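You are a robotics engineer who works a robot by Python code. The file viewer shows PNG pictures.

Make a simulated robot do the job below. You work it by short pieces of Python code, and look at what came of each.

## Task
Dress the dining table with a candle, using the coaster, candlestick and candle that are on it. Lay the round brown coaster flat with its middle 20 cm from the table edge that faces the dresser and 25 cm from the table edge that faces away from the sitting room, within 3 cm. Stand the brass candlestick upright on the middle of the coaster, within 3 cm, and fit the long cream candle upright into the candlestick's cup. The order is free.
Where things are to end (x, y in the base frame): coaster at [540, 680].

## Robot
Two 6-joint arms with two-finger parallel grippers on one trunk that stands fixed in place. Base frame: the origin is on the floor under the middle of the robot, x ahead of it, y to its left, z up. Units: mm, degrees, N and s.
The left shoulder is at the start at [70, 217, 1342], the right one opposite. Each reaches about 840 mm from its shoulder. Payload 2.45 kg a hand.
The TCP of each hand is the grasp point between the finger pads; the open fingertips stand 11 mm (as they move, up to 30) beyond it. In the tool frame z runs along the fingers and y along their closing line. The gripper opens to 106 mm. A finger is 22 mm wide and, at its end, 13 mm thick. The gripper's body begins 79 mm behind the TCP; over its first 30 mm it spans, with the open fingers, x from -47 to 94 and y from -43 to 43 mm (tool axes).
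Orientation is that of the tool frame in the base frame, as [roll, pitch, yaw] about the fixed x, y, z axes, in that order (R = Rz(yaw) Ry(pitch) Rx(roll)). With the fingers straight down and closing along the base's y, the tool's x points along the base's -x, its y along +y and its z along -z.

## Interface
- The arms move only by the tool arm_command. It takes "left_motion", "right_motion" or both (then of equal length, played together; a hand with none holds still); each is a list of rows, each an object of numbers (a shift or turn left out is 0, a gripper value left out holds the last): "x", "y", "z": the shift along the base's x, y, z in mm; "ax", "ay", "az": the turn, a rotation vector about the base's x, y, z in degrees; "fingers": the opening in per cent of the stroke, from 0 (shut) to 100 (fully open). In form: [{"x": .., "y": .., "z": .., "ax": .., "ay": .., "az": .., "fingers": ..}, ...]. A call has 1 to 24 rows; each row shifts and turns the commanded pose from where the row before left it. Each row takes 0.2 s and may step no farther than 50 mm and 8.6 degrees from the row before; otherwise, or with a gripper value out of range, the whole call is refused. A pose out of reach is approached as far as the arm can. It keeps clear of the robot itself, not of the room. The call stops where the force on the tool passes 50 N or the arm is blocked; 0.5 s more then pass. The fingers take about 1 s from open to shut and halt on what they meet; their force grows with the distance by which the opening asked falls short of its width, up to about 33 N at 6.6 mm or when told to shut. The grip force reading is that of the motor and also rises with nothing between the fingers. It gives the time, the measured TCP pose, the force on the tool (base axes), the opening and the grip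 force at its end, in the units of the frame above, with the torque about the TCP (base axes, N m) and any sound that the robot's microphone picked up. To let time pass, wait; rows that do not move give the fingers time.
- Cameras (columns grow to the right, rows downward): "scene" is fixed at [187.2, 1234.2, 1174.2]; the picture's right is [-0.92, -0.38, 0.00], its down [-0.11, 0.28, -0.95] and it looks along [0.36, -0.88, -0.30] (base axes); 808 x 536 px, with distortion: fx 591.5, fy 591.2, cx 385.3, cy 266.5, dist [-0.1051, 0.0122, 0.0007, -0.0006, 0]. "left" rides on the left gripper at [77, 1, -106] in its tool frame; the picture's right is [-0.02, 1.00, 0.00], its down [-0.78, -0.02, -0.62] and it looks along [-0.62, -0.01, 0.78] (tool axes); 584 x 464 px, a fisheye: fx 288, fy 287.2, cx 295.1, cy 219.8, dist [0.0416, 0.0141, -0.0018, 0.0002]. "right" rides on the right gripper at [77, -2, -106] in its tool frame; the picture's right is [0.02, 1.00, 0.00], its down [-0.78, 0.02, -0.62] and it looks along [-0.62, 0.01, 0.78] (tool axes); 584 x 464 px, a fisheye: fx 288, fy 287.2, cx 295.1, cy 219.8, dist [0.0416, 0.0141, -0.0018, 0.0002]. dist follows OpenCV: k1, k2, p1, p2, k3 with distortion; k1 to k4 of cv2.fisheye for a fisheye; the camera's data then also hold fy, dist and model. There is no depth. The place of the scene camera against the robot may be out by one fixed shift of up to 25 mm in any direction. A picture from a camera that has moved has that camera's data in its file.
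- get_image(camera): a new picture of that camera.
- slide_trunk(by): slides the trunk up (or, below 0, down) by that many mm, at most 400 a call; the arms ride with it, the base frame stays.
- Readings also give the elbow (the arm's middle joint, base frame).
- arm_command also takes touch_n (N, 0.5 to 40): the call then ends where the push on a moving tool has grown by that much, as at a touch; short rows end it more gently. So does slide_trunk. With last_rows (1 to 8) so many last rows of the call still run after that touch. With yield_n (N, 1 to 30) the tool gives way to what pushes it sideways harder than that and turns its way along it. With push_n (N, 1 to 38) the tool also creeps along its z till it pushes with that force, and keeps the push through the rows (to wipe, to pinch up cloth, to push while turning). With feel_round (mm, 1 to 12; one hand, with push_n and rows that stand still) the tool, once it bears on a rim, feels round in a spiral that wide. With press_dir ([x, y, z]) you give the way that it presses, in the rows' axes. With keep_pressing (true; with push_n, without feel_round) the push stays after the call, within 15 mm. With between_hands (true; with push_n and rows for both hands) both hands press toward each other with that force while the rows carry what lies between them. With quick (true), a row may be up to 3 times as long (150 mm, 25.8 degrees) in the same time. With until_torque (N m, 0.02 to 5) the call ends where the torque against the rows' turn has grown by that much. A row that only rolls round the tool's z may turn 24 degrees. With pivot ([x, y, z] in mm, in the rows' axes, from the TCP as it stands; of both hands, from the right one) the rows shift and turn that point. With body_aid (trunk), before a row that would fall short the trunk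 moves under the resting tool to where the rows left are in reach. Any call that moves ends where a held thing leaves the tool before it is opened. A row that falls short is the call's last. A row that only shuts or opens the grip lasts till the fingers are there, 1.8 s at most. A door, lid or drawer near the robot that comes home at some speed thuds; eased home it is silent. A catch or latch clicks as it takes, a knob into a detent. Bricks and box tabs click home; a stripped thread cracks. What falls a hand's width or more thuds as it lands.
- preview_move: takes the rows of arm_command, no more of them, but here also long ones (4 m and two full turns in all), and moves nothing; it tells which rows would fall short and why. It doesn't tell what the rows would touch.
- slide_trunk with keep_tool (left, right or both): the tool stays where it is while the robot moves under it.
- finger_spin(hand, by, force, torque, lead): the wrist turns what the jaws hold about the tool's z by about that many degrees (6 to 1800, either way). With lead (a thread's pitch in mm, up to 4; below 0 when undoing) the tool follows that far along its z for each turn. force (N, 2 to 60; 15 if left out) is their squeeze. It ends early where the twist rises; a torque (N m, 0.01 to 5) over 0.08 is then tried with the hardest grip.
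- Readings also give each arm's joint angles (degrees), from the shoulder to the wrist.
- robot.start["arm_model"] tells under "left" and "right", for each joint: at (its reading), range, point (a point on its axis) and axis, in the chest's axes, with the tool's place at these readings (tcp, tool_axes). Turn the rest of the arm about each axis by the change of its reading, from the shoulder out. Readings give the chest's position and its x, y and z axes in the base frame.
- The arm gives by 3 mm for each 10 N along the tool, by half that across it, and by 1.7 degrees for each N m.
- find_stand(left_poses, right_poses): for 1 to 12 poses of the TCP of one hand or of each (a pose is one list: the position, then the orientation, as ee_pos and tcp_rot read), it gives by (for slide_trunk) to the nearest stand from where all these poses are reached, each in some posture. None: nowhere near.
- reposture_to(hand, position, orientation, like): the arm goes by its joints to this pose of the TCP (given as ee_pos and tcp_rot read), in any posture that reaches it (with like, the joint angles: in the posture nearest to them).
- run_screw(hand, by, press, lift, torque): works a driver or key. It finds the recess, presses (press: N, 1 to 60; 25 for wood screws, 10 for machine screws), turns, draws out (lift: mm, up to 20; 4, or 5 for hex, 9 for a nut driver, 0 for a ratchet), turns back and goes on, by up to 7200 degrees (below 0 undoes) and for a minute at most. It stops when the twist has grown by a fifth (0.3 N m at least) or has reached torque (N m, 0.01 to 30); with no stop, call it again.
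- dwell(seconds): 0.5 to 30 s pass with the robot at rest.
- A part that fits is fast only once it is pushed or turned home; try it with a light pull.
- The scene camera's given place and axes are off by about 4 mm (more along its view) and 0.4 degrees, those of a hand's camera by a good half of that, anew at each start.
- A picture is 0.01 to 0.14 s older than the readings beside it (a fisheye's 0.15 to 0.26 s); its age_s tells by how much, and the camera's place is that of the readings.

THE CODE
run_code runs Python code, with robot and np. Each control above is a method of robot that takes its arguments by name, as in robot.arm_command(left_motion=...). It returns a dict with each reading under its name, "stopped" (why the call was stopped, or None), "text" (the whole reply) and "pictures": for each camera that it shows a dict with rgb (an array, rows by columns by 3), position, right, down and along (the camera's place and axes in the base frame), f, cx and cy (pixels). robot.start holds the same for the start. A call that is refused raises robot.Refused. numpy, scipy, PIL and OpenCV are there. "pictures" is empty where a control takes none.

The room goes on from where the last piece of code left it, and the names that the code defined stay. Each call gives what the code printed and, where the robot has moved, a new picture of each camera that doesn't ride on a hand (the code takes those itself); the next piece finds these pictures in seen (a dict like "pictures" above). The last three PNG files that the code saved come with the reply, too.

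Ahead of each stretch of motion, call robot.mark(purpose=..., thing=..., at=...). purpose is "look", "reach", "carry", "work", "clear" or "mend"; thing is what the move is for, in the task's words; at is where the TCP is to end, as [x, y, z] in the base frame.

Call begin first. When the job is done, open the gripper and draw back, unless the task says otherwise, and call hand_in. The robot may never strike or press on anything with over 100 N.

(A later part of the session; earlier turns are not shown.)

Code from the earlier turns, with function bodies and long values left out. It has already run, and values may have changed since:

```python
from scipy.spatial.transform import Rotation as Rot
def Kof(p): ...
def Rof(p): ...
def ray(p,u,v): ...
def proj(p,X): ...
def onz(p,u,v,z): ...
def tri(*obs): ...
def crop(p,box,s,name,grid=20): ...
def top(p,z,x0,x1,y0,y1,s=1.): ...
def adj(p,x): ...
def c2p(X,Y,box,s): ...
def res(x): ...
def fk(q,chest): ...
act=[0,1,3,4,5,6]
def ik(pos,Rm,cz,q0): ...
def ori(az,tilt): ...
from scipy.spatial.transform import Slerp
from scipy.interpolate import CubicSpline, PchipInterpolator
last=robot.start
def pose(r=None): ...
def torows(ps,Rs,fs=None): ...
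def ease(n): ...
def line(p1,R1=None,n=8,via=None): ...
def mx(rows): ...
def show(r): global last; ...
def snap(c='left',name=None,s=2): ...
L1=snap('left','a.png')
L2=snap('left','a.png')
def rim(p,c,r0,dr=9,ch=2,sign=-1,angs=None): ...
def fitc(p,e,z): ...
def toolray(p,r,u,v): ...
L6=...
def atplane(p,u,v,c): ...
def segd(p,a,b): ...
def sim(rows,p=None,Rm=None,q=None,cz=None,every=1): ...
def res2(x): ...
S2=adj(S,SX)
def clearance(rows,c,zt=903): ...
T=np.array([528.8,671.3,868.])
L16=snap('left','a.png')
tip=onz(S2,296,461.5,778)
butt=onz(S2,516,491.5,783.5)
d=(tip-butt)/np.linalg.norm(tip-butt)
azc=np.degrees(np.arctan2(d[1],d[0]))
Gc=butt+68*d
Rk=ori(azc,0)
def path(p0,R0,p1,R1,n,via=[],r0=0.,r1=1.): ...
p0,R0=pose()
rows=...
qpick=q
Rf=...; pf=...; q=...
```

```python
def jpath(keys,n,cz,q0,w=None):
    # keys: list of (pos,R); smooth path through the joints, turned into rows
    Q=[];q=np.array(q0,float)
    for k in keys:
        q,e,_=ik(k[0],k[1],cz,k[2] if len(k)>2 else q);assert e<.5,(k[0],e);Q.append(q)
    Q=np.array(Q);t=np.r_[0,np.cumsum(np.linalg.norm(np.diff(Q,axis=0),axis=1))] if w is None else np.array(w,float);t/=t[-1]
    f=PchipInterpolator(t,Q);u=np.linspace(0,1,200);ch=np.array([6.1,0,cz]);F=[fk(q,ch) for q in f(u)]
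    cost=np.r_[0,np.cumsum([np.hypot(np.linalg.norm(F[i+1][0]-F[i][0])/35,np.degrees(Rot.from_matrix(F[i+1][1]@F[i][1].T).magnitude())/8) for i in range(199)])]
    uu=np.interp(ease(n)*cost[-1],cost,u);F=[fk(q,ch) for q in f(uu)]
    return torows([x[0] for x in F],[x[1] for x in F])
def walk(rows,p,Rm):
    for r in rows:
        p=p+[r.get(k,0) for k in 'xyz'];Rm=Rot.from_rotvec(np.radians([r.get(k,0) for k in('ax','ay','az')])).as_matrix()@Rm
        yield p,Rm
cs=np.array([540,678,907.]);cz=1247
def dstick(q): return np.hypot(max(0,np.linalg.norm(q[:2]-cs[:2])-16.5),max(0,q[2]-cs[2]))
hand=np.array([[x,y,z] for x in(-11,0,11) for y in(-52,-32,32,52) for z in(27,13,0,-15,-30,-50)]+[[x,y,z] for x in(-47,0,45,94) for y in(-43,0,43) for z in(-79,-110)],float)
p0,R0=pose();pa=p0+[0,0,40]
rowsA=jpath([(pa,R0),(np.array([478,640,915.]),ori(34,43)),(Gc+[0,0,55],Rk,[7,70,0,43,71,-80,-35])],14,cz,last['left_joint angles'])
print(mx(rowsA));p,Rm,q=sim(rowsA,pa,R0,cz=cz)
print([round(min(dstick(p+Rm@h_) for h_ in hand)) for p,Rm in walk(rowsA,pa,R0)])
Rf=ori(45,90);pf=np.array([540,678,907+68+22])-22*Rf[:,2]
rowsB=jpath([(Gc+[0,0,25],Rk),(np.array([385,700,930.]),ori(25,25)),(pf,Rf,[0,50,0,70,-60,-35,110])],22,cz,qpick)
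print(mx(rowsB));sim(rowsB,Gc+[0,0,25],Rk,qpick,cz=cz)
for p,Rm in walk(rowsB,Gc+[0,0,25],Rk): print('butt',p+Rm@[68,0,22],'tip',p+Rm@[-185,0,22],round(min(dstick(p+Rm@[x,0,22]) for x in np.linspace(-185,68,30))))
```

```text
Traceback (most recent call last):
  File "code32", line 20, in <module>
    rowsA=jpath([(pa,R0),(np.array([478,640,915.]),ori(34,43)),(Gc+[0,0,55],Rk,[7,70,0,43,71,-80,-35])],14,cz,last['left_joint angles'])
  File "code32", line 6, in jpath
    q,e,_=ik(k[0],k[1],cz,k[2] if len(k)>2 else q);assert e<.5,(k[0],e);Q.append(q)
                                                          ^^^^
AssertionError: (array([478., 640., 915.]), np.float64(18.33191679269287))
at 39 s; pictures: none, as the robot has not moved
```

```python
for pt,az,t in [((490,650,900),38,40),((480,650,890),38,35),((480,660,900),35,25),((470,665,890),30,20),((500,660,930),38,35),((490,670,940),35,22)]:
    q,e,_=ik(np.array(pt,float),ori(az,t),cz,[0,65,0,70,40,-50,30]);print(pt,az,t,q,round(e,1))
rowsA=jpath([(pa,R0),(np.array([480,650,895.]),ori(36,33)),(Gc+[0,0,55],Rk,[7,70,0,43,71,-80,-35])],14,cz,last['left_joint angles'])
print(mx(rowsA));p,Rm,q=sim(rowsA,pa,R0,cz=cz)
print([round(min(dstick(p+Rm@h_) for h_ in hand)) for p,Rm in walk(rowsA,pa,R0)])
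Rf=ori(45,90);pf=np.array([540,678,907+68+22])-22*Rf[:,2]
rowsB=jpath([(Gc+[0,0,25],Rk),(pf,Rf,[0,50,0,70,-60,-35,110])],22,cz,qpick)
print(mx(rowsB));sim(rowsB,Gc+[0,0,25],Rk,qpick,cz=cz)
for p,Rm in walk(rowsB,Gc+[0,0,25],Rk): print('butt',p+Rm@[68,0,22],'tip',p+Rm@[-185,0,22],round(min(dstick(p+Rm@[x,0,22]) for x in np.linspace(-185,68,30))))
```

```text
(490, 650, 900) 38 40 [-17.4  77.7   0.   84.9  47.3 -41.   51.5] 0.0
(480, 650, 890) 38 35 [-14.7  75.9   0.   82.7  53.6 -45.2  43.5] 0.0
(480, 660, 900) 35 25 [  2.2  67.9   0.   72.7  59.3 -62.2  21.5] 0.0
(470, 665, 890) 30 20 [  7.3  65.2   0.   66.5  61.1 -67.5   9.5] 0.0
(500, 660, 930) 38 35 [ -5.3  74.2   0.   80.3  55.  -52.4  36.7] 0.0
(490, 670, 940) 35 22 [ 14.4  65.5   0.   67.7  56.4 -73.2  15.4] 0.0
(np.float64(32.95499497394338), np.float64(8.492345900263901))
0 [526.2 671.1 907.2] [-10.5  63.4   0.   80.8   8.8 -31.1  68.2] 0.0 elb [  75.3  482.6 1106. ] chair 309
1 [519.4 673.2 904.6] [-11.4  65.7   0.   81.   16.3 -32.5  65.6] 0.0 elb [  75.2  487.7 1116.5] chair 320
2 [509.8 673.2 902.6] [-12.6  69.4   0.   81.3  28.6 -35.1  60.6] 0.0 elb [  76.4  495.1 1133.7] chair 337
3 [498.4 665.8 902.2] [-13.5  73.9   0.   81.5  44.8 -39.4  52. ] 0.0 elb [  79.9  502.4 1155.2] chair 358
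4 [485.7 653.7 898.7] [-13.7  76.5   0.   81.6  56.4 -44.5  41.7] 0.0 elb [  82.7  505.9 1167.8] chair 370
5 [470.1 649.2 889.8] [-13.5  76.7   0.   81.   60.8 -49.3  31.9] 0.0 elb [  83.3  506.1 1168.8] chair 372
6 [451.1 662.6 886.6] [-11.9  76.5   0.   77.8  64.1 -54.4  21.2] 0.0 elb [  85.2  505.9 1168.5] chair 378
7 [430.3 684.6 887.1] [ -9.3  76.1   0.   72.8  66.6 -59.4  10.6] 0.0 elb [  88.1  505.4 1167.1] chair 383
8 [406.6 707.6 887.7] [ -6.2  75.3   0.   66.7  68.5 -64.3  -0. ] 0.0 elb [  91.8  504.4 1164.3] chair 385
9 [379.8 726.5 885.4] [ -2.4  74.1   0.   59.8  69.8 -69.3 -11. ] 0.0 elb [  96.6  502.7 1159.6] chair 381
10 [353.4 736.4 878.6] [  1.4  72.5   0.   52.8  70.6 -74.1 -21.5] 0.0 elb [ 102.3  500.3 1153.5] chair 374
11 [335.3 737.4 870.6] [  4.3  71.    0.   47.7  70.9 -77.4 -28.9] 0.0 elb [ 107.1  498.  1148.2] chair 367
12 [325.2 735.3 864.6] [  6.   70.1   0.   44.7  71.  -79.4 -33.3] 0.0 elb [ 110.4  496.4 1144.7] chair 363
13 [321.4 734.  862. ] [  6.7  69.7   0.   43.5  71.  -80.2 -35. ] 0.0 elb [ 111.8  495.6 1143.3] chair 361
[13, 6, 0, 3, 21, 38, 48, 61, 84, 110, 129, 143, 151, 154]
(np.float64(28.738162424317238), np.float64(9.159730372911877))
0 [320.7 735.7 831.8] [ 12.9  64.6   0.   37.4  63.  -78.5 -37.6] 0.0 elb [ 127.9  485.4 1124.6] chair 337
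1 [319.4 739.8 831.4] [ 12.5  64.5   0.   38.4  61.1 -77.9 -35. ] 0.0 elb [ 127.   485.2 1123.8] chair 337
2 [317.7 746.6 831.3] [ 11.7  64.4   0.   39.8  58.  -76.9 -30.7] 0.0 elb [ 125.5  484.9 1122.5] chair 336
3 [316.3 755.9 832.3] [ 10.6  64.2   0.   41.9  53.7 -75.6 -24.7] 0.0 elb [ 123.3  484.6 1120.7] chair 335
4 [316.3 767.7 835.3] [  9.2  64.    0.   44.5  48.1 -73.9 -17. ] 0.0 elb [ 120.5  484.1 1118.5] chair 333
5 [319.4 781.1 841.5] [  7.5  63.8   0.   47.8  41.3 -71.8  -7.6] 0.0 elb [ 116.9  483.5 1115.9] chair 331
6 [326.5 793.6 851. ] [  5.6  63.5   0.   51.3  33.9 -69.5   2.7] 0.0 elb [ 112.9  482.8 1113.1] chair 330
7 [337.4 803.2 862.8] [  3.8  63.2   0.   54.8  26.5 -67.2  13. ] 0.0 elb [ 108.8  482.2 1110.5] chair 328
8 [351.6 809.  876.2] [  1.9  62.9   0.   58.3  19.2 -65.   23.1] 0.0 elb [ 104.6  481.5 1108.1] chair 327
9 [368.3 810.7 890.4] [  0.1  62.7   0.   61.7  12.1 -62.8  33. ] 0.0 elb [ 100.3  480.9 1105.8] chair 326
10 [386.8 808.2 904.8] [ -1.6  62.4   0.   65.    5.2 -60.7  42.6] 0.0 elb [  96.1  480.3 1103.8] chair 322
11 [406.2 801.4 919.1] [ -3.3  62.1   0.   68.2  -1.5 -58.6  51.9] 0.0 elb [  92.   479.6 1101.9] chair 318
12 [425.8 790.8 932.7] [ -4.9  61.9   0.   71.2  -8.  -56.6  60.9] 0.0 elb [  87.9  479.  1100.2] chair 314
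13 [445.1 776.7 945.6] [ -6.5  61.6   0.   74.2 -14.3 -54.7  69.6] 0.0 elb [  83.8  478.4 1098.7] chair 311
14 [463.6 759.4 957.6] [ -8.1  61.4   0.   77.2 -20.5 -52.8  78.1] 0.0 elb [  79.8  477.9 1097.3] chair 305
15 [480.9 739.2 968.7] [ -9.6  61.2   0.   80.  -26.4 -51.   86.4] 0.0 elb [  75.8  477.3 1096.1] chair 299
16 [495.6 718.4 978. ] [-10.9  61.    0.   82.5 -31.8 -49.4  93.8] 0.0 elb [  72.2  476.8 1095.1] chair 294
17 [506.6 699.9 985.1] [-12.   60.8   0.   84.6 -36.2 -48.   99.9] 0.0 elb [  69.2  476.4 1094.4] chair 290
18 [514.6 684.6 990.4] [-12.9  60.7   0.   86.2 -39.5 -47.  104.6] 0.0 elb [  66.9  476.  1093.8] chair 287
19 [520.  673.  993.9] [-13.5  60.6   0.   87.4 -42.  -46.2 108. ] 0.0 elb [  65.2  475.8 1093.5] chair 285
20 [523.2 665.5 996.1] [-13.9  60.5   0.   88.1 -43.5 -45.7 110.1] 0.0 elb [  64.1  475.7 1093.3] chair 283
21 [524.4 662.4 997. ] [-14.   60.5   0.   88.4 -44.2 -45.6 111. ] 0.0 elb [  63.7  475.6 1093.2] chair 282
butt [253.4 725.1 810.1] tip [503.2 765.5 808.8] 78
butt [252.  728.3 810.5] tip [500.6 775.  806.3] 88
butt [250.3 733.5 811.4] tip [496.7 790.4 804.2] 104
butt [249.2 740.8 812.8] tip [492.1 811.2 804.9] 125
butt [249.9 750.4 815.2] tip [487.8 836.6 811.8] 150
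butt [254.3 762.2 818.8] tip [485.7 864.  828.6] 176
butt [263.3 774.5 823.6] tip [487.6 886.9 855.9] 194
butt [276.7 785.7 829.3] tip [493.5 901.  890.1] 202
butt [294.1 794.9 836. ] tip [502.3 905.5 928.1] 202
butt [315.1 801.4 843.6] tip [512.3 900.6 967.2] 195
butt [338.8 804.4 852. ] tip [ 522.3  887.6 1005. ] 185
butt [364.5 803.5 861. ] tip [ 531.1  868.2 1040.1] 171
butt [391.3 798.3 870.6] tip [ 538.   844.3 1071.5] 155
butt [418.6 788.8 880.4] tip [ 542.8  817.6 1098.9] 135
butt [445.4 775.1 890.3] tip [ 545.3  789.5 1122.3] 112
butt [471.3 757.1 900.2] tip [ 546.   761.1 1141.9] 86
butt [493.9 737.1 909.1] tip [ 545.2  735.3 1156.8] 58
butt [511.3 718.3 916.2] tip [ 543.7  714.7 1167.1] 34
butt [524.  702.1 921.7] tip [ 542.3  698.9 1174. ] 19
butt [532.7 689.6 925.6] tip [ 541.1  687.7 1178.5] 19
butt [537.9 681.4 928. ] tip [ 540.3  680.8 1181. ] 21
butt [540. 678. 929.] tip [ 540.  678. 1182.] 22
at 39 s; pictures: none, as the robot has not moved
```

```python
def kpath(K,n,p0=None,R0=None):
    K=np.array(K,float);w=np.array([1/35]*3+[1/8,1/8])
    t=np.r_[0,np.cumsum(np.linalg.norm(np.diff(K,axis=0)*w,axis=1))];V=PchipInterpolator(t/t[-1],K)(ease(n))
    Rs=[ori(v[3],v[4]) for v in V]
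    if R0 is not None: Rs[0]=R0
    return torows(V[:,:3],Rs)
hh=np.array([np.cos(np.radians(37.8)),np.sin(np.radians(37.8)),0])
KA=[[*pa,37.8,62],[*(pa-44*hh+[0,0,-17]),37.8,33],[420,660,872,26,14],[*(Gc+[0,0,50]),azc,0]]
rowsA=kpath(KA,14,pa,R0);print(mx(rowsA));p,Rm,q=sim(rowsA,pa,R0,cz=cz)
print([round(min(dstick(p+Rm@h_) for h_ in hand)) for p,Rm in walk(rowsA,pa,R0)])
```

```text
(np.float64(30.608846133071157), np.float64(8.05749144197214))
0 [528.5 667.3 907.8] [ -9.9  63.1   0.   81.2   9.8 -31.7  66.3] 0.0 elb [  76.3  481.9 1104.6] chair 308
1 [526.1 661.5 905.8] [ -9.6  64.4   0.   82.1  18.1 -34.8  60.3] 0.0 elb [  78.2  484.9 1110.7] chair 315
2 [520.6 653.7 902.6] [ -8.7  66.1   0.   82.8  29.1 -39.7  52.5] 0.0 elb [  81.4  488.5 1118.6] chair 325
3 [510.  646.3 897.8] [ -7.   67.4   0.   82.4  40.5 -46.3  44.1] 0.0 elb [  85.9  491.4 1125.5] chair 335
4 [496.5 643.  892.4] [ -4.6  67.9   0.   80.5  49.1 -53.   36.8] 0.0 elb [  90.9  492.2 1128.4] chair 342
5 [478.5 644.6 886.3] [ -3.7  69.    0.   77.6  57.2 -57.7  29.3] 0.0 elb [  93.2  494.4 1134.3] chair 350
6 [453.7 650.1 879.6] [ -5.6  71.9   0.   74.4  67.1 -60.   19.5] 0.0 elb [  90.9  499.5 1147.7] chair 365
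7 [427.2 657.6 873.5] [ -7.9  74.4   0.   71.   75.2 -62.3   9.3] 0.0 elb [  88.7  503.1 1158.9] chair 377
8 [402.7 667.5 868.7] [ -8.7  75.3   0.   67.2  79.6 -65.4   0.4] 0.0 elb [  88.3  504.4 1163.2] chair 383
9 [378.  683.1 864.4] [ -6.5  74.2   0.   61.7  80.2 -70.1  -9.4] 0.0 elb [  90.7  502.9 1158.6] chair 382
10 [354.4 702.3 860.9] [ -2.   72.1   0.   55.   77.6 -74.9 -19.6] 0.0 elb [  96.8  499.8 1150.2] chair 372
11 [337.  718.4 858.6] [  2.5  70.4   0.   49.   74.  -77.9 -27.7] 0.0 elb [ 104.4  496.9 1144. ] chair 364
12 [325.9 729.3 857.4] [  6.1  69.3   0.   44.6  71.1 -79.5 -33.2] 0.0 elb [ 111.   494.9 1140.9] chair 359
13 [321.4 734.  857. ] [  7.7  68.8   0.   42.6  69.8 -80.  -35.6] 0.0 elb [ 114.2  494.  1139.8] chair 357
[14, 11, 8, 14, 28, 36, 52, 75, 96, 107, 123, 138, 149, 153]
at 39 s; pictures: none, as the robot has not moved
```

```python
robot.mark(purpose='clear',thing='brass candlestick',at=[float(v) for v in pa])
show(robot.arm_command(left_motion=[dict(z=-.8,fingers=28),dict(fingers=80)]))
show(robot.slide_trunk(by=40))
L17=snap('left','a.png');r17=last;crop(snap('scene'),(230,290,380,460),6,'b.png')
pa,R0=pose()
KA=[[*pa,37.8,62],[*(pa-44*hh+[0,0,-17]),37.8,33],[420,660,872,26,14],[*(Gc+[0,0,50]),azc,0]]
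rowsA=kpath(KA,14,pa,R0);rowsA[8]['fingers']=50;print(mx(rowsA))
print(robot.preview_move(left_motion=rowsA+[dict(z=-55)])['text'])
```

```text
time: 40.6
left_ee_pos: [527.4, 673.6, 868.6]
left_tcp_rot: [-179.5, 62.2, -141.9]
left_wrist_force: [0.2, -0.5, -0.2]
left_torque: [0.02, 0.04, 0.01]
left_width: 84.7
left_grip_force: 0.0
left_joint angles: [-10.9, 62.6, 0.0, 80.7, 4.3, -29.8, 71.4]
left_elbow: [69.9, 482.9, 1061.9]
right_ee_pos: [638.9, -217.0, 940.8]
left joints allow a turn about the tool's z of: [240.0, -100.0]
trunk travel left (down, up): [-675.0, 265.0]
chest position: [2.8, 2.1, 1206.8]
chest axes: [[1.0, 0.0, -0.0031], [0.0, 1.0, -0.0015], [0.0031, 0.0015, 1.0]]
stopped None
time: 41.8
left_ee_pos: [528.5, 672.6, 908.1]
left_tcp_rot: [-179.4, 62.2, -141.8]
left_wrist_force: [-0.2, 0.2, 0.7]
left_torque: [0.02, 0.02, 0.06]
left_width: 84.7
left_grip_force: 0.0
left_joint angles: [-11.4, 63.1, 0.0, 81.0, 4.3, -29.9, 72.1]
left_elbow: [72.5, 482.5, 1104.3]
right_ee_pos: [638.0, -217.8, 982.1]
trunk travel left (down, up): [-715.0, 225.0]
chest position: [3.7, 0.5, 1247.6]
chest axes: [[1.0, 0.0, -0.0033], [0.0, 1.0, -0.0016], [0.0033, 0.0016, 1.0]]
stopped None
(np.float64(30.68080204468951), np.float64(8.043109330126896))
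every row is in reach
at 42 s; pictures: scene, a.png, b.png
```

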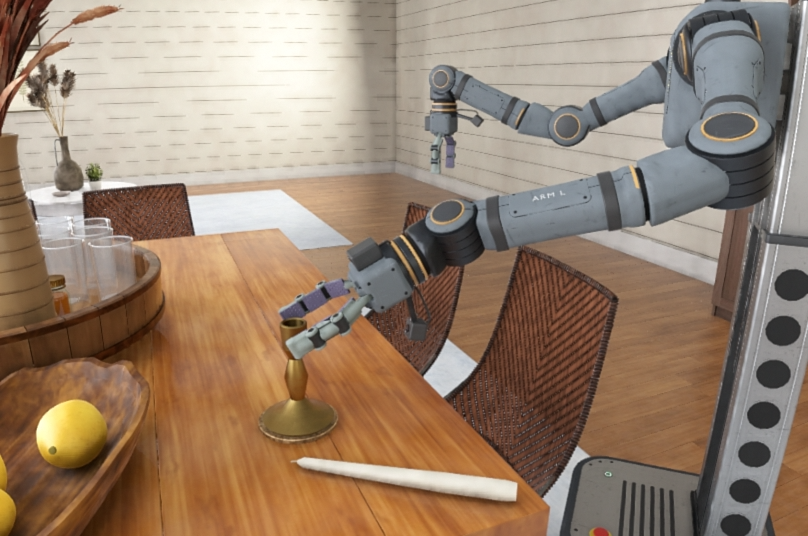

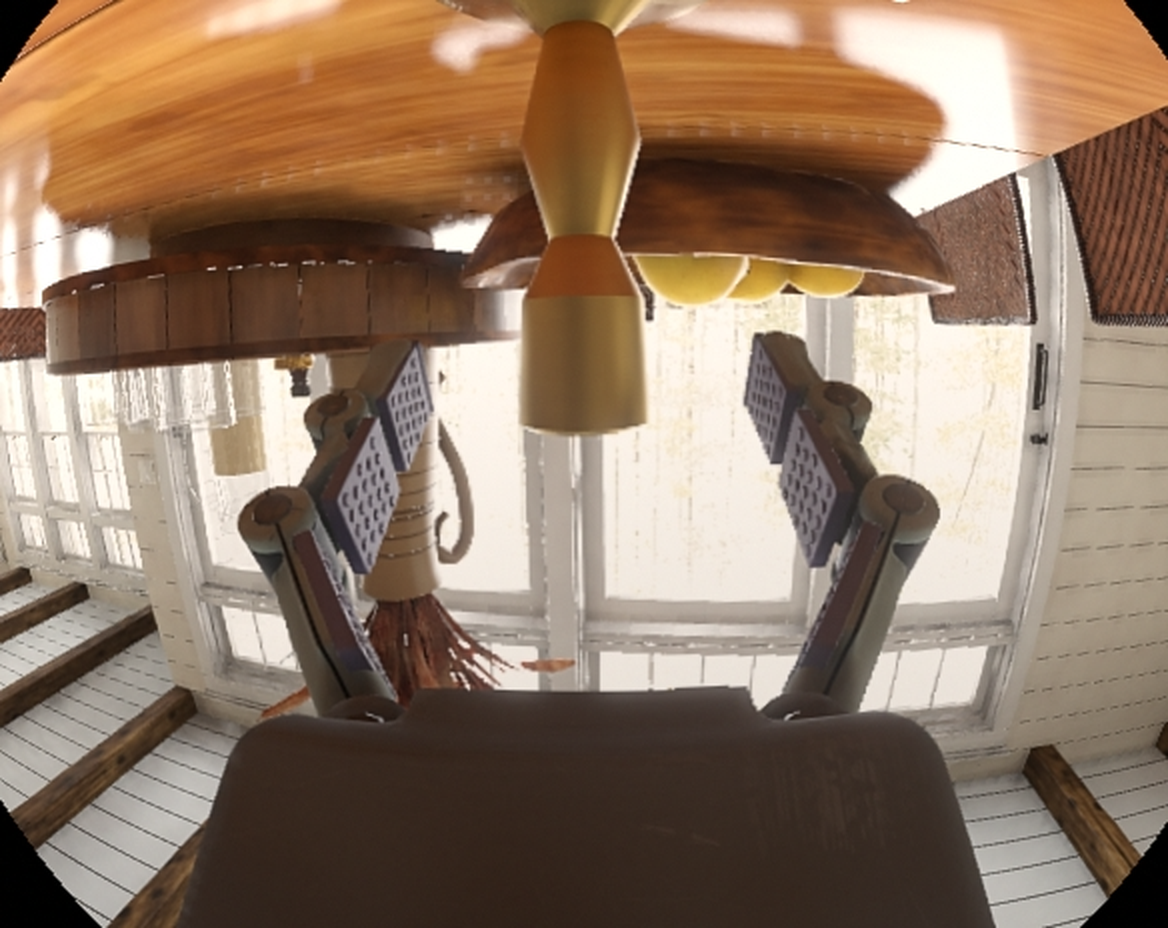

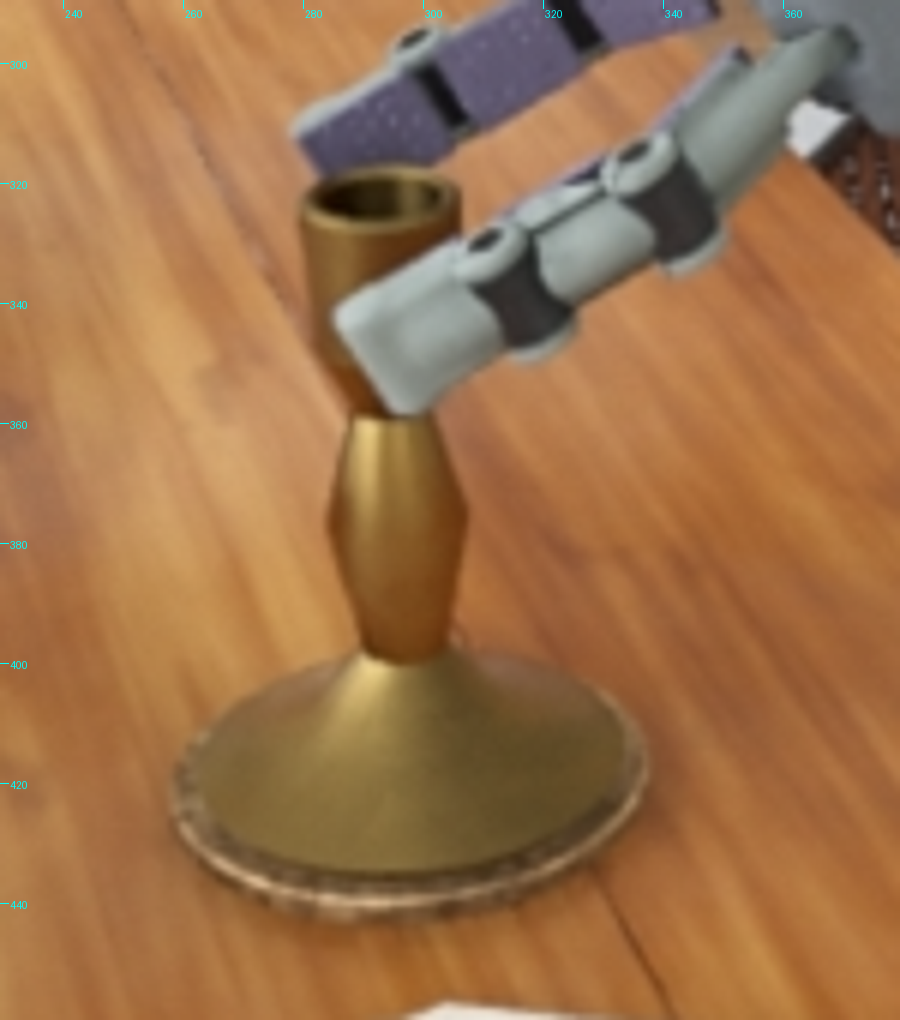

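```python
robot.mark(purpose='reach',thing='long cream candle',at=[float(v) for v in Gc])
show(robot.arm_command(left_motion=rowsA))
L18=snap('left','a.png');r18=last;S18=snap('scene');crop(L18,(240,0,350,200),5,'b.png',10)
```

```text
time: 45.1
left_ee_pos: [319.9, 733.0, 856.9]
left_tcp_rot: [179.9, -0.3, -171.8]
left_wrist_force: [0.8, 0.5, 0.3]
left_torque: [-0.01, 0.01, -0.02]
left_width: 52.9
left_grip_force: 0.0
left_joint angles: [4.4, 69.8, 0.0, 44.6, 72.3, -78.9, -34.6]
left_elbow: [108.4, 497.5, 1143.1]
right_ee_pos: [637.8, -217.9, 982.6]
left joints allow a turn about the tool's z of: [130.0, -200.0]
trunk travel left (down, up): [-715.0, 225.0]
chest position: [3.3, 0.9, 1247.6]
chest axes: [[1.0, 0.0, -0.003], [0.0, 1.0, -0.0018], [0.003, 0.0018, 1.0]]
stopped None
at 45 s; pictures: scene, a.png, b.png
```

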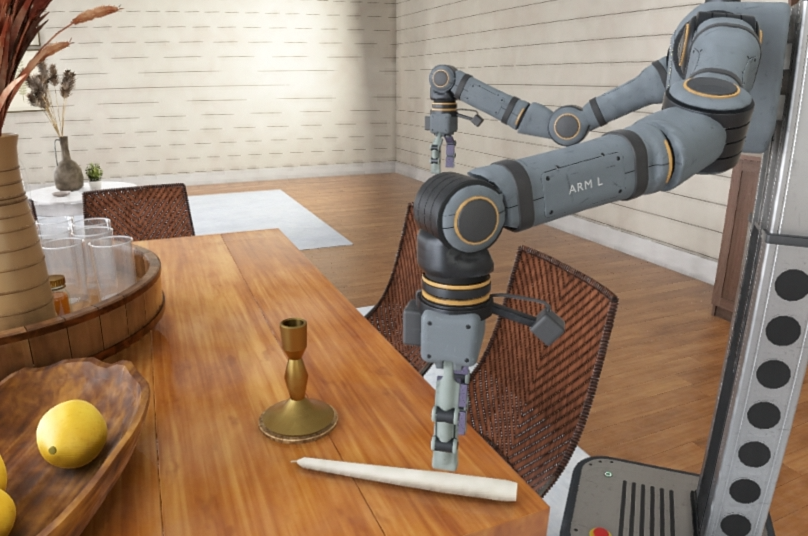

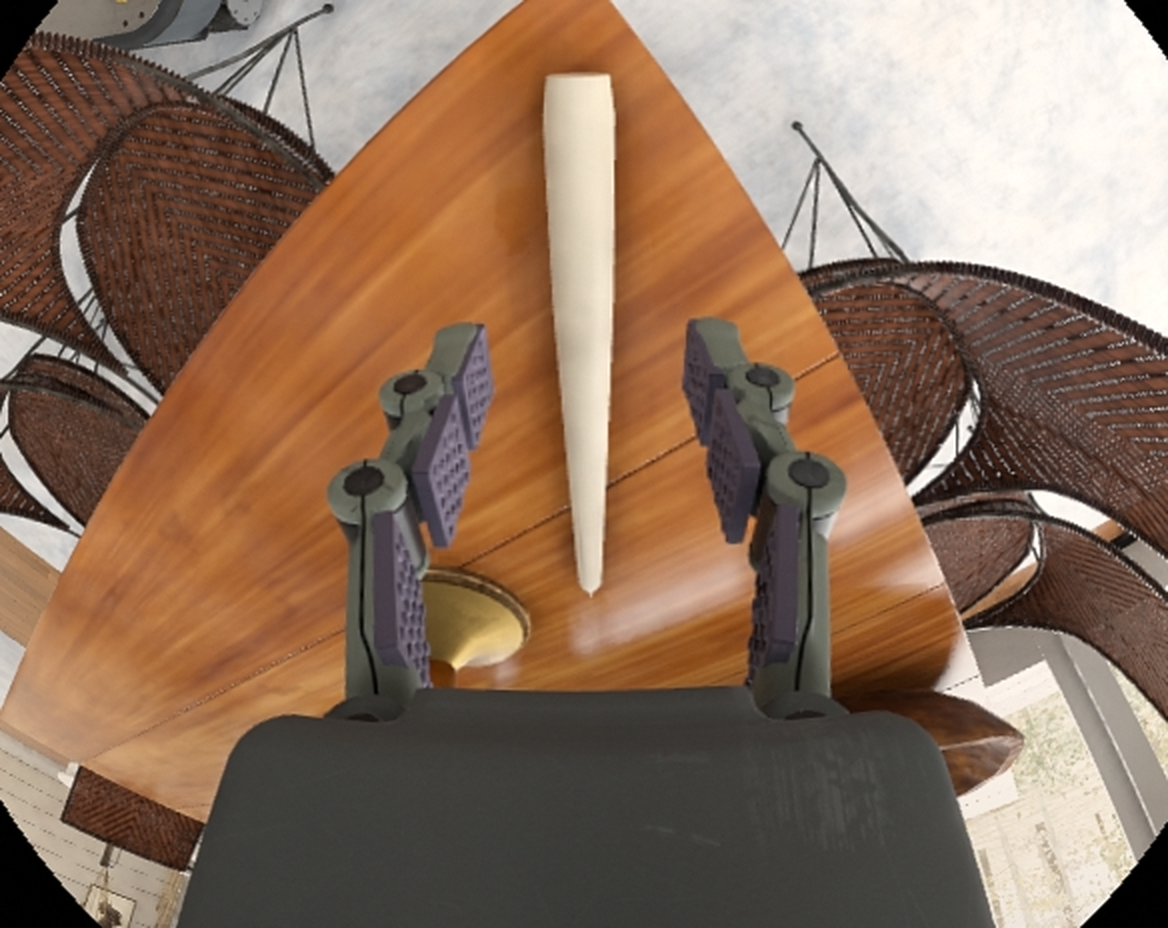

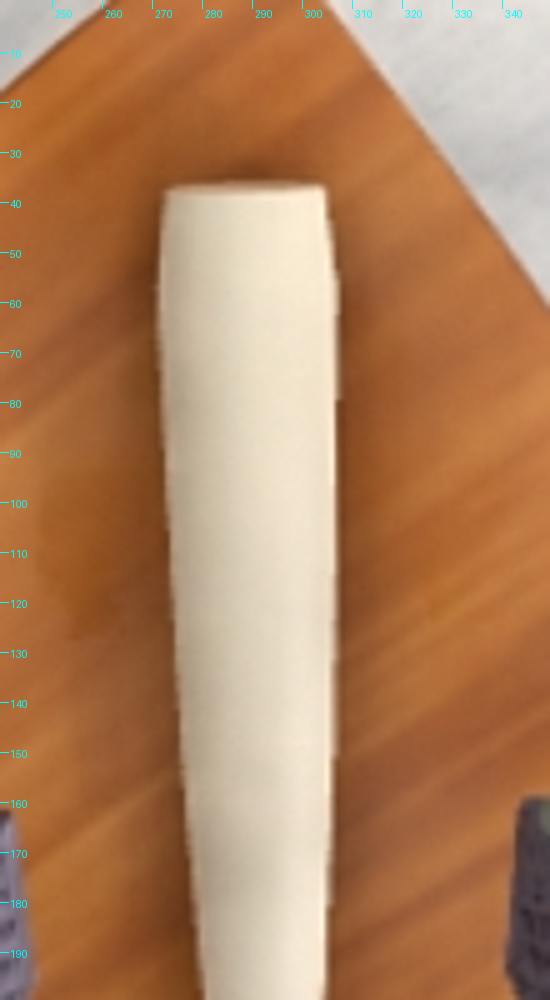

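```python
B,e=tri((S2,516,491.5),(L18,288.7,37.3));print('butt',B,e)
Tp,e=tri((S2,296,461.5),(L18,295,296.5),(L6,446.5,188),(L16,444,53));print('tip',Tp,e)
for a,b_,z in [((272.6,37.5),(304.9,37.2),784),((271.3,57),(307.4,57),784),((274,110),(307,110),783.5),((276.3,150),(306.5,150),783)]:
    A_,B_=onz(L18,*a,z),onz(L18,*b_,z);print((A_+B_)/2,np.linalg.norm(A_-B_))
def edge(p,uvs,z=773):
    X=np.array([onz(p,*uv,z)[:2] for uv in uvs]);m=X.mean(0);n=np.linalg.svd(X-m)[2][1];return m,n
for nm,uvs in (('long',[(260,1),(200,55),(150,108),(83,197)]),('short',[(305,1),(350,59),(400,141),(452,240)])):
    m,n=edge(L18,uvs);print(nm,abs(np.dot(np.array([539.6,678.7])-m,n)))
p0,R0=pose();print(R0.T@(B-p0),R0.T@(Tp-p0))
```

```text
butt [253.6 722.2 782.3] [0.7, 0.7]
tip [494.8 757.6 777.9] [1.6, 1.9, 0.9, 2.2]
[252.8 722.2 784. ] 18.60976739488151
[264.5 723.9 784. ] 21.26003420876602
[297.9 728.6 783.5] 20.940704774855856
[326.2 732.5 783. ] 20.58957136751603
long 200.41132780931306
short 254.98635221189636
[66.7 -1.4 75. ] [-177.1   -0.7   78.1]
at 45 s; pictures: none, as the robot has not moved
```

```python
p0,R0=pose();Gc=np.array([p0[0]+.3,p0[1]+.2,806.8])
rows=line(Gc,None,n=5);rows[1]['fingers']=40
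robot.mark(purpose='reach',thing='long cream candle',at=[float(v) for v in Gc])
show(robot.arm_command(left_motion=rows+[dict(fingers=25),dict(fingers=13)]))
L19=snap('left','a.png');r19=last;S19=snap('scene');crop(S19,(270,400,570,536),5,'b.png')
```

```text
time: 48.0
left_ee_pos: [322.4, 733.7, 807.2]
left_tcp_rot: [179.5, -0.1, -171.6]
left_wrist_force: [1.3, -0.7, 0.8]
left_mean force: [-0.12, -0.2, 0.11]
left_torque: [0.06, -0.04, 0.02]
left_width: 19.8
left_grip_force: 22.2
left_joint angles: [16.3, 61.2, 0.0, 32.4, 59.6, -75.7, -41.1]
left_elbow: [138.4, 478.4, 1111.9]
right_ee_pos: [637.8, -217.8, 982.6]
left joints allow a turn about the tool's z of: [130.0, -210.0]
trunk travel left (down, up): [-715.0, 225.0]
chest position: [3.4, 0.7, 1247.6]
chest axes: [[1.0, 0.0, -0.003], [0.0, 1.0, -0.0017], [0.003, 0.0017, 1.0]]
stopped None
at 48 s; pictures: scene, a.png, b.png
```

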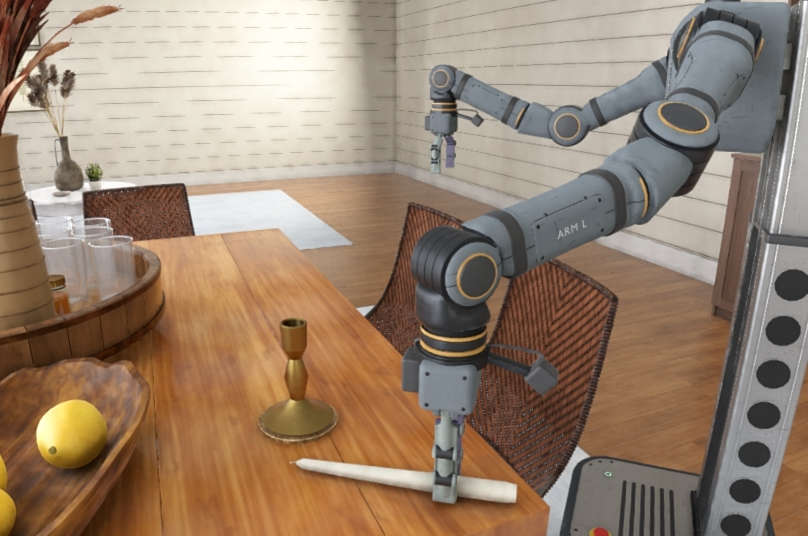

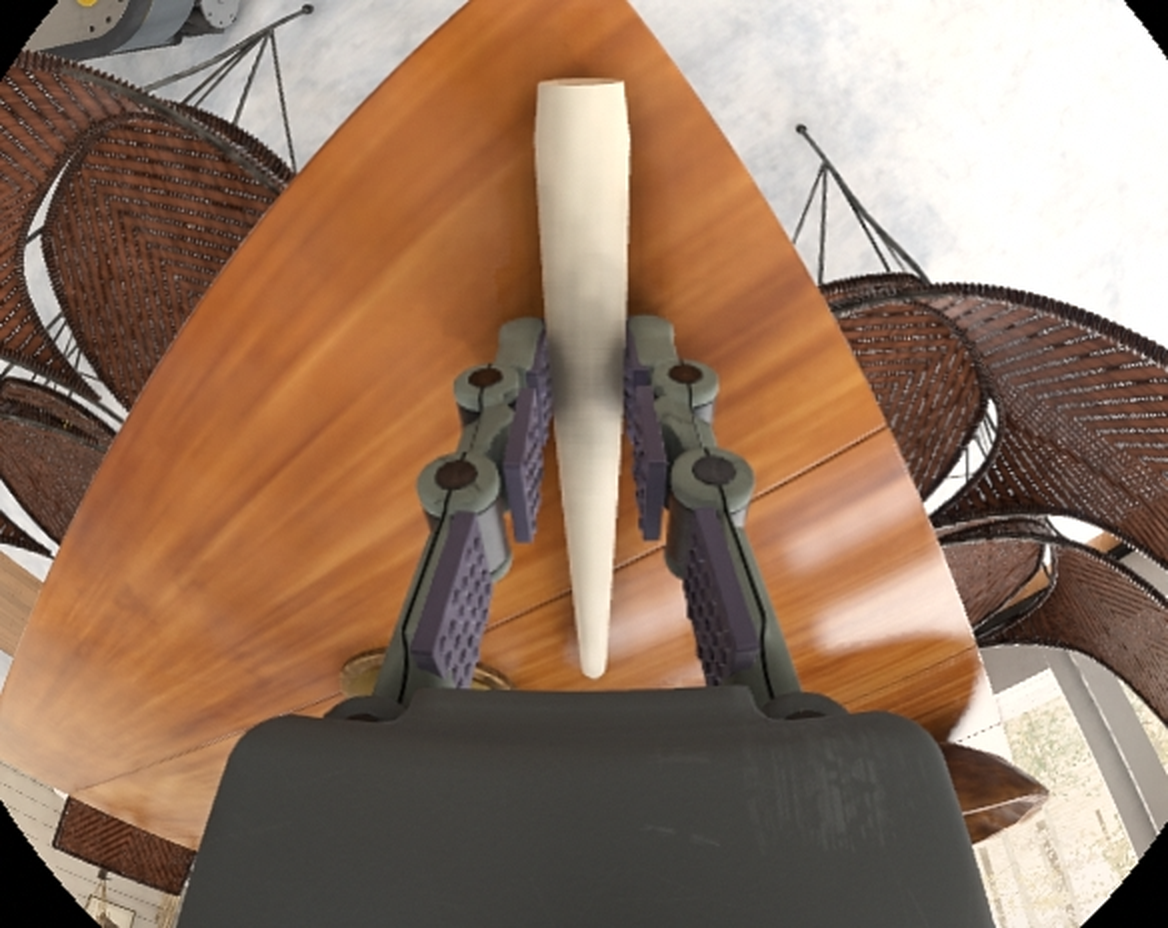

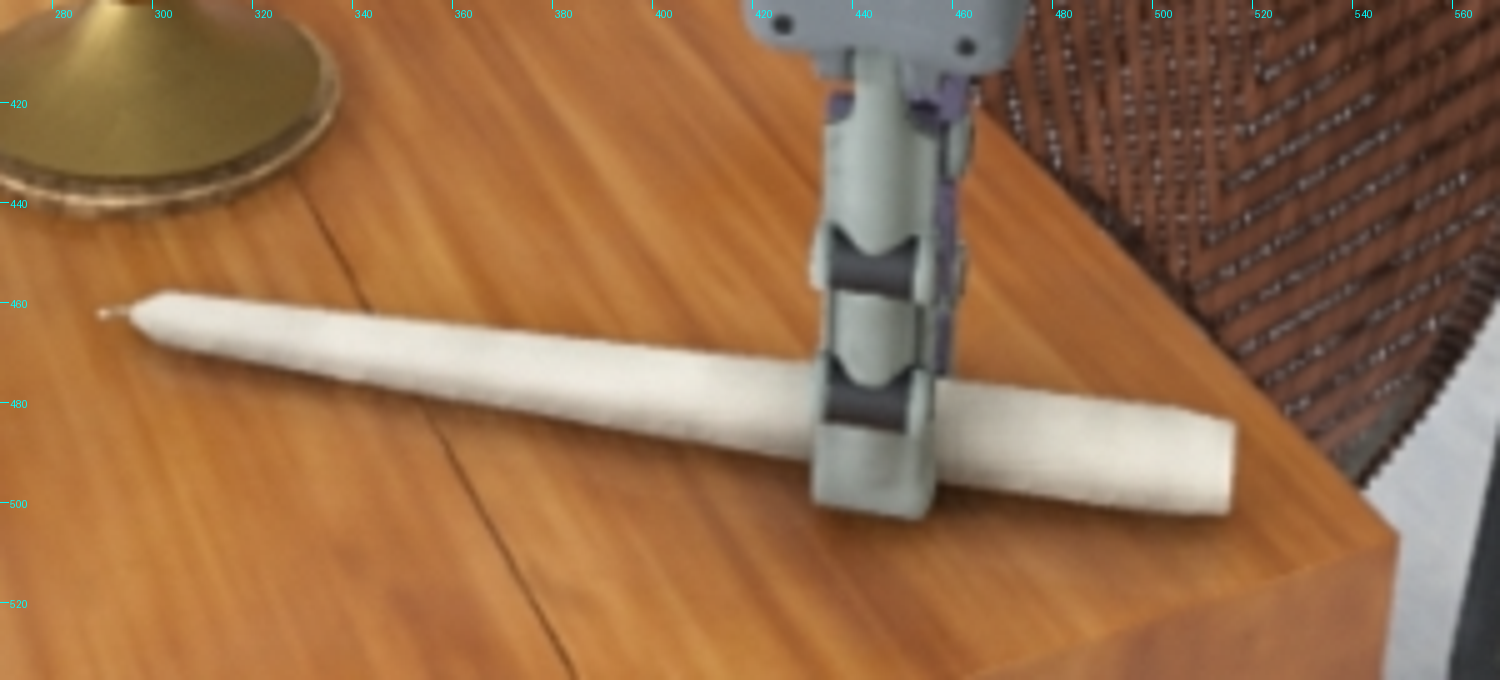

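```python
cupX,e=tri((S2,293,322.2),(L17,291.8,212.5),(L16,295,289));print(cupX,e, atplane(S2,293,322.2,[540,678,0]))
p0,R0=pose();q0=last['left_joint angles']
Rf=ori(45,91);pf=np.array([540,679,907+24])-Rf@[68,0,22.5]
for K in ([[*p0,8.4,0],[*(p0+[3,0,35]),10,2],[380,750,900,38,35],[460,725,965,50,68],[*pf,45,91]],):
    rowsB=kpath(K,22,p0,R0);print(mx(rowsB));sim(rowsB)
    for p,Rm in list(walk(rowsB,p0,R0))[::2]: print('butt',p+Rm@[68,0,22],'tip',p+Rm@[-185,0,22],round(min(dstick(p+Rm@[x,0,22]) for x in np.linspace(-185,68,30))))
print(robot.preview_move(left_motion=rowsB+[dict(z=-55)])['text'])
```

```text
[538.9 678.7 911.7] [2.2, 0.2, 2.2] [540.2 678.2 909. ]
(np.float64(21.42450327855407), np.float64(8.756287761419665))
0 [322.6 733.7 811.5] [ 19.   61.1   0.   30.5  58.4 -76.7 -42.3] 0.0 elb [ 145.2  477.2 1116.9] chair 324
1 [323.3 733.7 822.2] [ 15.1  63.1   0.   34.7  62.2 -77.4 -39.8] 0.0 elb [ 134.   482.  1120.8] chair 331
2 [324.6 733.7 837.1] [  9.9  66.1   0.   39.7  67.7 -77.4 -36.5] 0.0 elb [ 120.2  488.6 1129.3] chair 344
3 [327.1 733.9 848.4] [  4.3  69.2   0.   43.7  73.9 -75.6 -33.1] 0.0 elb [ 108.   494.7 1139.8] chair 358
4 [331.6 735.3 858.8] [ -3.7  73.4   0.   47.9  83.1 -70.8 -28.5] 0.0 elb [  94.5  501.8 1156.5] chair 379
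5 [338.9 738.3 868.6] [-18.8  81.2   0.   53.   99.3 -59.8 -22.8] 0.0 elb [  83.8  510.7 1190.5] chair 413
6 [348.4 742.4 876.9] [-35.4  90.    0.   55.1 118.9 -46.2 -20.5] 7.2 elb [  94.6  514.1 1225.9] chair 436
7 [359.2 746.3 884.2] [-36.   90.    0.   56.2 118.6 -39.3 -14.2] 18.3 elb [  94.4  514.1 1225.6] chair 434
8 [370.7 749.2 892.2] [-36.5  90.    0.   58.5 114.2 -31.5  -4.7] 28.2 elb [  94.2  514.1 1225.4] chair 432
9 [382.3 750.  902.2] [-36.6  90.    0.   61.5 103.5 -24.5   9.2] 36.6 elb [  94.2  514.1 1225.4] chair 426
10 [395.4 748.3 914.2] [-36.5  90.    0.   65.8  79.7 -19.4  35.5] 42.7 elb [  94.2  514.1 1225.4] chair 419
11 [410.2 744.7 927.1] [-36.5  90.    0.   71.4  43.5 -20.4  73.5] 44.5 elb [  94.2  514.1 1225.4] chair 407
12 [426.  739.4 940.2] [-36.6  90.    0.   77.   18.2 -27.5  99.7] 40.6 elb [  94.2  514.1 1225.4] chair 392
13 [442.2 733.  952.7] [-36.8  90.    0.   81.6   4.6 -35.4 113.1] 32.2 elb [  94.1  514.1 1225.3] chair 378
14 [458.1 725.9 963.8] [-37.1  90.    0.   85.   -4.5 -41.7 121. ] 21.4 elb [  94.   514.1 1225.1] chair 366
15 [473.7 716.3 973.4] [-37.6  90.    0.   87.6 -12.  -46.8 126.5] 9.8 elb [  93.9  514.1 1224.9] chair 355
16 [488.2 703.3 981.7] [-32.1  83.5   0.   89.8 -19.7 -49.4 122.8] 0.0 elb [  77.6  512.2 1198.7] chair 340
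17 [500.3 690.2 988. ] [-22.6  72.1   0.   89.6 -28.9 -48.4 114.3] 0.0 elb [  62.7  499.8 1147.4] chair 317
18 [509.9 678.8 992.7] [-18.4  66.5   0.   89.2 -35.9 -47.6 112.2] 0.0 elb [  61.   489.4 1121. ] chair 301
19 [517.  670.2 995.9] [-16.   63.    0.   88.8 -41.2 -46.8 111.9] 0.0 elb [  61.6  481.7 1104.9] chair 290
20 [521.4 664.6 997.8] [-14.7  61.    0.   88.4 -44.6 -46.1 112.1] 0.0 elb [  62.5  476.7 1095.8] chair 283
21 [523.3 662.3 998.6] [-14.1  60.2   0.   88.3 -46.  -45.8 112.2] 0.0 elb [  63.   474.7 1092.2] chair 280
butt [255.4 723.6 789.3] tip [505.6 761.1 790. ] 73
butt [258.1 722.5 813.4] tip [507.5 764.5 819.9] 76
butt [268.2 719.8 829.7] tip [512.6 779.6 856.6] 89
butt [294.8 718.5 836.1] tip [515.9 817.2 909.5] 120
butt [331.4 721.8 839.1] tip [511.  847.2 965.7] 140
butt [368.9 724.7 852.2] tip [ 508.6  849.3 1022.3] 134
butt [411.7 723.9 871.9] tip [ 510.3  831.  1078.9] 111
butt [454.3 721.3 892.6] tip [ 517.1  796.2 1125.9] 78
butt [493.5 709.4 910.7] tip [ 526.3  747.2 1158.7] 40
butt [522.  691.7 923.4] tip [ 532.9  703.5 1175.9] 18
butt [537.2 680.5 930. ] tip [ 536.1  679.4 1183. ] 23
left hand would fall short: row 7, 8, 9, 10, 11, 12, 13, 14, 15, 16, 17, 18, 19, 20, 21, 22, 23 (row 7: the arm can't take that pose from this posture; short by 10.0 mm and 6.0 degrees; another posture of the arm reaches the last pose; with body_aid the robot looks for a place from which the rows are in reach)
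at 48 s; pictures: scene
```

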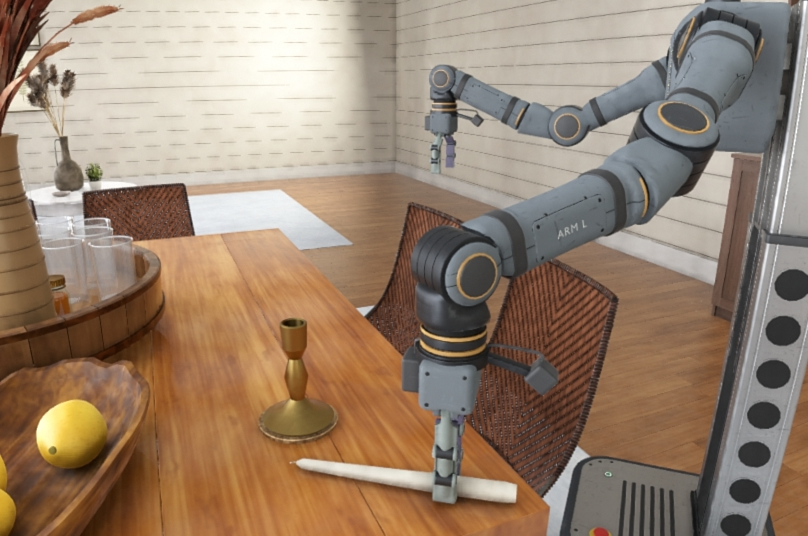

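```python
from scipy.optimize import minimize
cz=1247.6;ch=np.array([6.1,0,cz]);pl=p0+[0,0,30]
qa,_,_=ik(pl,R0,cz,q0);qb,e,_=ik(pf,Rf,cz,[0,50,0,70,-60,-35,110]);print(qa,qb,e)
def bez(x,u):
    dq=np.zeros(7);dq[act]=x;return [qa*(1-t)+qb*t+4*t*(1-t)*dq for t in u]
def J(x):
    Q=np.array(bez(x,np.linspace(0,1,13)));F=[fk(q,ch) for q in Q]
    c=sum((np.linalg.norm(F[i+1][0]-F[i][0])/25)**2+(np.degrees(Rot.from_matrix(F[i+1][1]@F[i][1].T).magnitude())/8)**2 for i in range(12))
    c+=np.sum(np.maximum(0,Q[:,1]-67)**2)+np.sum(np.maximum(0,Q[:,5]+36)**2)+np.sum(np.maximum(0,30-Q[:,3])**2)
    for i,(p,Rm) in enumerate(F[1:-1]):
        dm=min(dstick(p+Rm@[x_,0,22]) for x_ in np.linspace(-185,68,12));c+=.05*max(0,min(60,22+6*(10-i))-dm)**2
        c+=.05*max(0,812-min((p+Rm@[68,0,22])[2],(p+Rm@[-185,0,22])[2]))**2
    return c
so=minimize(J,np.zeros(6),method='BFGS',options=dict(maxiter=40));print(so.x,so.fun)
F=[fk(q,ch) for q in bez(so.x,ease(22))];rowsB=torows([f[0] for f in F],[f[1] for f in F]);print(mx(rowsB))
for (p,Rm),q in list(zip(walk(rowsB,pl,R0),bez(so.x,ease(22))[1:]))[::2]: print(q,'butt',p+Rm@[68,0,22],'tip',p+Rm@[-185,0,22],round(min(dstick(p+Rm@[x,0,22]) for x in np.linspace(-185,68,30))),round(min(dstick(p+Rm@h_) for h_ in hand)))
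lift=[dict(z=4),dict(z=8),dict(z=10),dict(z=8)]
print(robot.preview_move(left_motion=[dict(z=30)]+rowsB+[dict(z=-55)])['text'])
```

```text
[ 11.5  65.4   0.   39.   64.7 -78.8 -37.5] [-14.1  60.2   0.   88.3 -46.  -45.8 112.2] 1.2169858255895902e-11
Traceback (most recent call last):
  File "code40", line 15, in <module>
    so=minimize(J,np.zeros(6),method='BFGS',options=dict(maxiter=40));print(so.x,so.fun)
  File "code40", line 11, in J
    for i,(p,Rm) in enumerate(F[1:-1]):
          ^^^^^^
ValueError: too many values to unpack (expected 2)
at 48 s; pictures: none, as the robot has not moved
```

```python
def J(x):
    Q=np.array(bez(x,np.linspace(0,1,13)));F=[fk(q,ch)[:2] for q in Q]
    c=sum((np.linalg.norm(F[i+1][0]-F[i][0])/25)**2+(np.degrees(Rot.from_matrix(F[i+1][1]@F[i][1].T).magnitude())/8)**2 for i in range(12))
    c+=np.sum(np.maximum(0,Q[:,1]-67)**2)+np.sum(np.maximum(0,Q[:,5]+36)**2)+np.sum(np.maximum(0,30-Q[:,3])**2)
    for i,(p,Rm) in enumerate(F[1:-1]):
        dm=min(dstick(p+Rm@[x_,0,22]) for x_ in np.linspace(-185,68,12));c+=.05*max(0,min(60,22+6*(10-i))-dm)**2
        c+=.05*max(0,812-min((p+Rm@[68,0,22])[2],(p+Rm@[-185,0,22])[2]))**2
    return c
so=minimize(J,np.zeros(6),method='BFGS',options=dict(maxiter=30));print(so.x,so.fun)
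F=[fk(q,ch) for q in bez(so.x,ease(22))];rowsB=torows([f[0] for f in F],[f[1] for f in F]);print(mx(rowsB))
for (p,Rm),q in list(zip(walk(rowsB,pl,R0),bez(so.x,ease(22))[1:]))[::2]: print(q,'butt',p+Rm@[68,0,22],'tip',p+Rm@[-185,0,22],round(min(dstick(p+Rm@[x,0,22]) for x in np.linspace(-185,68,30))),round(min(dstick(p+Rm@h_) for h_ in hand)))
lift=[dict(z=4),dict(z=8),dict(z=10),dict(z=8)]
print(robot.preview_move(left_motion=[dict(z=30)]+rowsB+[dict(z=-55)])['text'])
```

```text
[ 1.7  3.8 13.5 18.3 -1.  -8.2] 28.03096690601417
(np.float64(21.47884360282097), np.float64(7.75434615590775))
[ 11.4  65.5   0.   39.8  64.5 -78.6 -36.7] butt [258.2 724.2 816.7] tip [508.4 761.8 817.2] 73 147
[ 10.6  65.9   0.   44.2  62.6 -77.3 -31.5] butt [277.  725.  825.1] tip [526.5 766.7 831.8] 73 130
[  8.9  66.5   0.   52.   58.3 -74.8 -21.1] butt [309.4 723.8 839.1] tip [556.3 774.7 860.4] 75 103
[  6.3  67.    0.   61.8  50.5 -71.2  -5.7] butt [348.9 719.6 854.4] tip [588.5 783.8 904.4] 73 81
[  3.5  67.    0.   70.3  40.2 -67.3  11.2] butt [385.3 715.6 866.4] tip [609.8 789.6 956.7] 68 48
[  0.4  66.6   0.   77.2  27.6 -63.3  29.2] butt [419.7 713.8 877.2] tip [ 618.   788.1 1015.6] 66 19
[ -2.8  65.7   0.   82.4  12.9 -59.2  48.1] butt [453.4 713.3 889.6] tip [ 612.3  775.9 1076.3] 60 8
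[ -6.3  64.4   0.   86.   -4.1 -54.9  68.1] butt [486.2 711.  905.1] tip [ 593.9  751.5 1130.4] 44 34
[ -9.9  62.6   0.   87.9 -22.6 -50.7  88.2] butt [514.8 702.3 920.8] tip [ 567.8  718.6 1167.6] 23 63
[-12.5  61.2   0.   88.4 -36.9 -47.7 103. ] butt [531.6 689.6 928.9] tip [ 547.9  692.1 1181.4] 22 78
[-13.9  60.3   0.   88.3 -44.8 -46.1 110.9] butt [538.7 680.3 930.9] tip [ 538.   677.8 1183.9] 24 82
every row is in reach
at 48 s; pictures: scene
```

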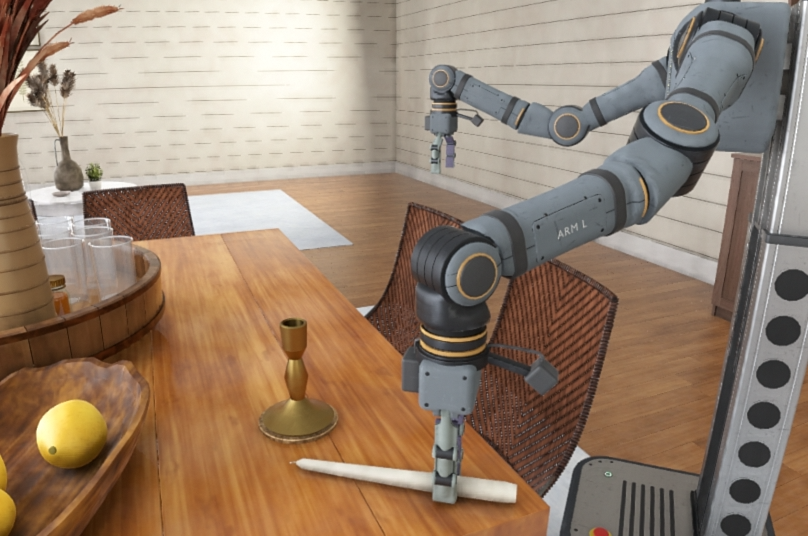

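```python
hand2=np.array([[x,y,z] for x in(-11,11) for y in(-32,32) for z in(30,0,-40)]+[[x,y,-85] for x in(-47,94) for y in(-43,43)],float)
def J2(x):
    c=J(x)
    for q in bez(x,np.linspace(0,1,13))[2:-1]:
        p,Rm=fk(q,ch)[:2];c+=.05*max(0,55-min(dstick(p+Rm@h_) for h_ in hand2))**2
    return c
so=minimize(J2,so.x*.7,method='BFGS',options=dict(maxiter=25));print(so.x,so.fun);XB=so.x
F=[fk(q,ch) for q in bez(so.x,ease(22))];rowsB=torows([f[0] for f in F],[f[1] for f in F]);print(mx(rowsB))
for (p,Rm),q in list(zip(walk(rowsB,pl,R0),bez(so.x,ease(22))[1:]))[::2]: print(q,'butt',p+Rm@[68,0,22],'tip',p+Rm@[-185,0,22],round(min(dstick(p+Rm@[x,0,22]) for x in np.linspace(-185,68,30))),round(min(dstick(p+Rm@h_) for h_ in hand2)))
print(robot.preview_move(left_motion=[dict(z=30)]+rowsB+[dict(z=-55)])['text'])
```

```text
[ 4.1  3.9  8.7 17.1  1.7 -4.5] 29.633591457399042
(np.float64(21.882961010169925), np.float64(7.140363001407245))
[ 11.5  65.5   0.   39.6  64.4 -78.5 -36.6] butt [258.  724.6 816.7] tip [508.1 763.1 817.4] 74 147
[ 11.   65.9   0.   43.2  62.4 -76.8 -30.8] butt [276.1 727.9 824.9] tip [524.3 776.  833.6] 83 132
[ 10.   66.5   0.   49.7  57.8 -73.5 -19.4] butt [307.8 732.2 839.2] tip [550.6 797.8 866.8] 96 110
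[  8.2  67.    0.   58.1  49.6 -69.1  -2.9] butt [348.  736.  856.1] tip [578.  820.9 918.6] 104 93
[  5.7  67.1   0.   65.7  39.1 -64.7  14.7] butt [386.  738.6 870.4] tip [594.8 833.2 977.3] 103 77
[  2.8  66.7   0.   72.3  26.4 -60.6  32.9] butt [421.7 740.4 883.4] tip [ 600.5  830.7 1037.9] 97 63
[ -0.6  65.8   0.   77.9  11.8 -56.6  51.6] butt [456.  739.4 896.9] tip [ 595.7  811.9 1095. ] 82 53
[ -4.5  64.4   0.   82.3  -5.  -52.9  70.8] butt [488.4 732.2 911.3] tip [ 581.9  777.7 1141.9] 58 59
[ -8.7  62.7   0.   85.7 -23.1 -49.5  89.9] butt [516.1 715.  924. ] tip [ 562.2  733.6 1172.1] 32 70
[-12.   61.2   0.   87.4 -37.1 -47.2 103.7] butt [532.1 694.7 929.9] tip [ 546.3  698.1 1182.4] 23 79
[-13.8  60.3   0.   88.1 -44.8 -46.  111. ] butt [538.7 681.  931. ] tip [ 537.9  678.6 1184. ] 24 82
every row is in reach
at 48 s; pictures: scene
```

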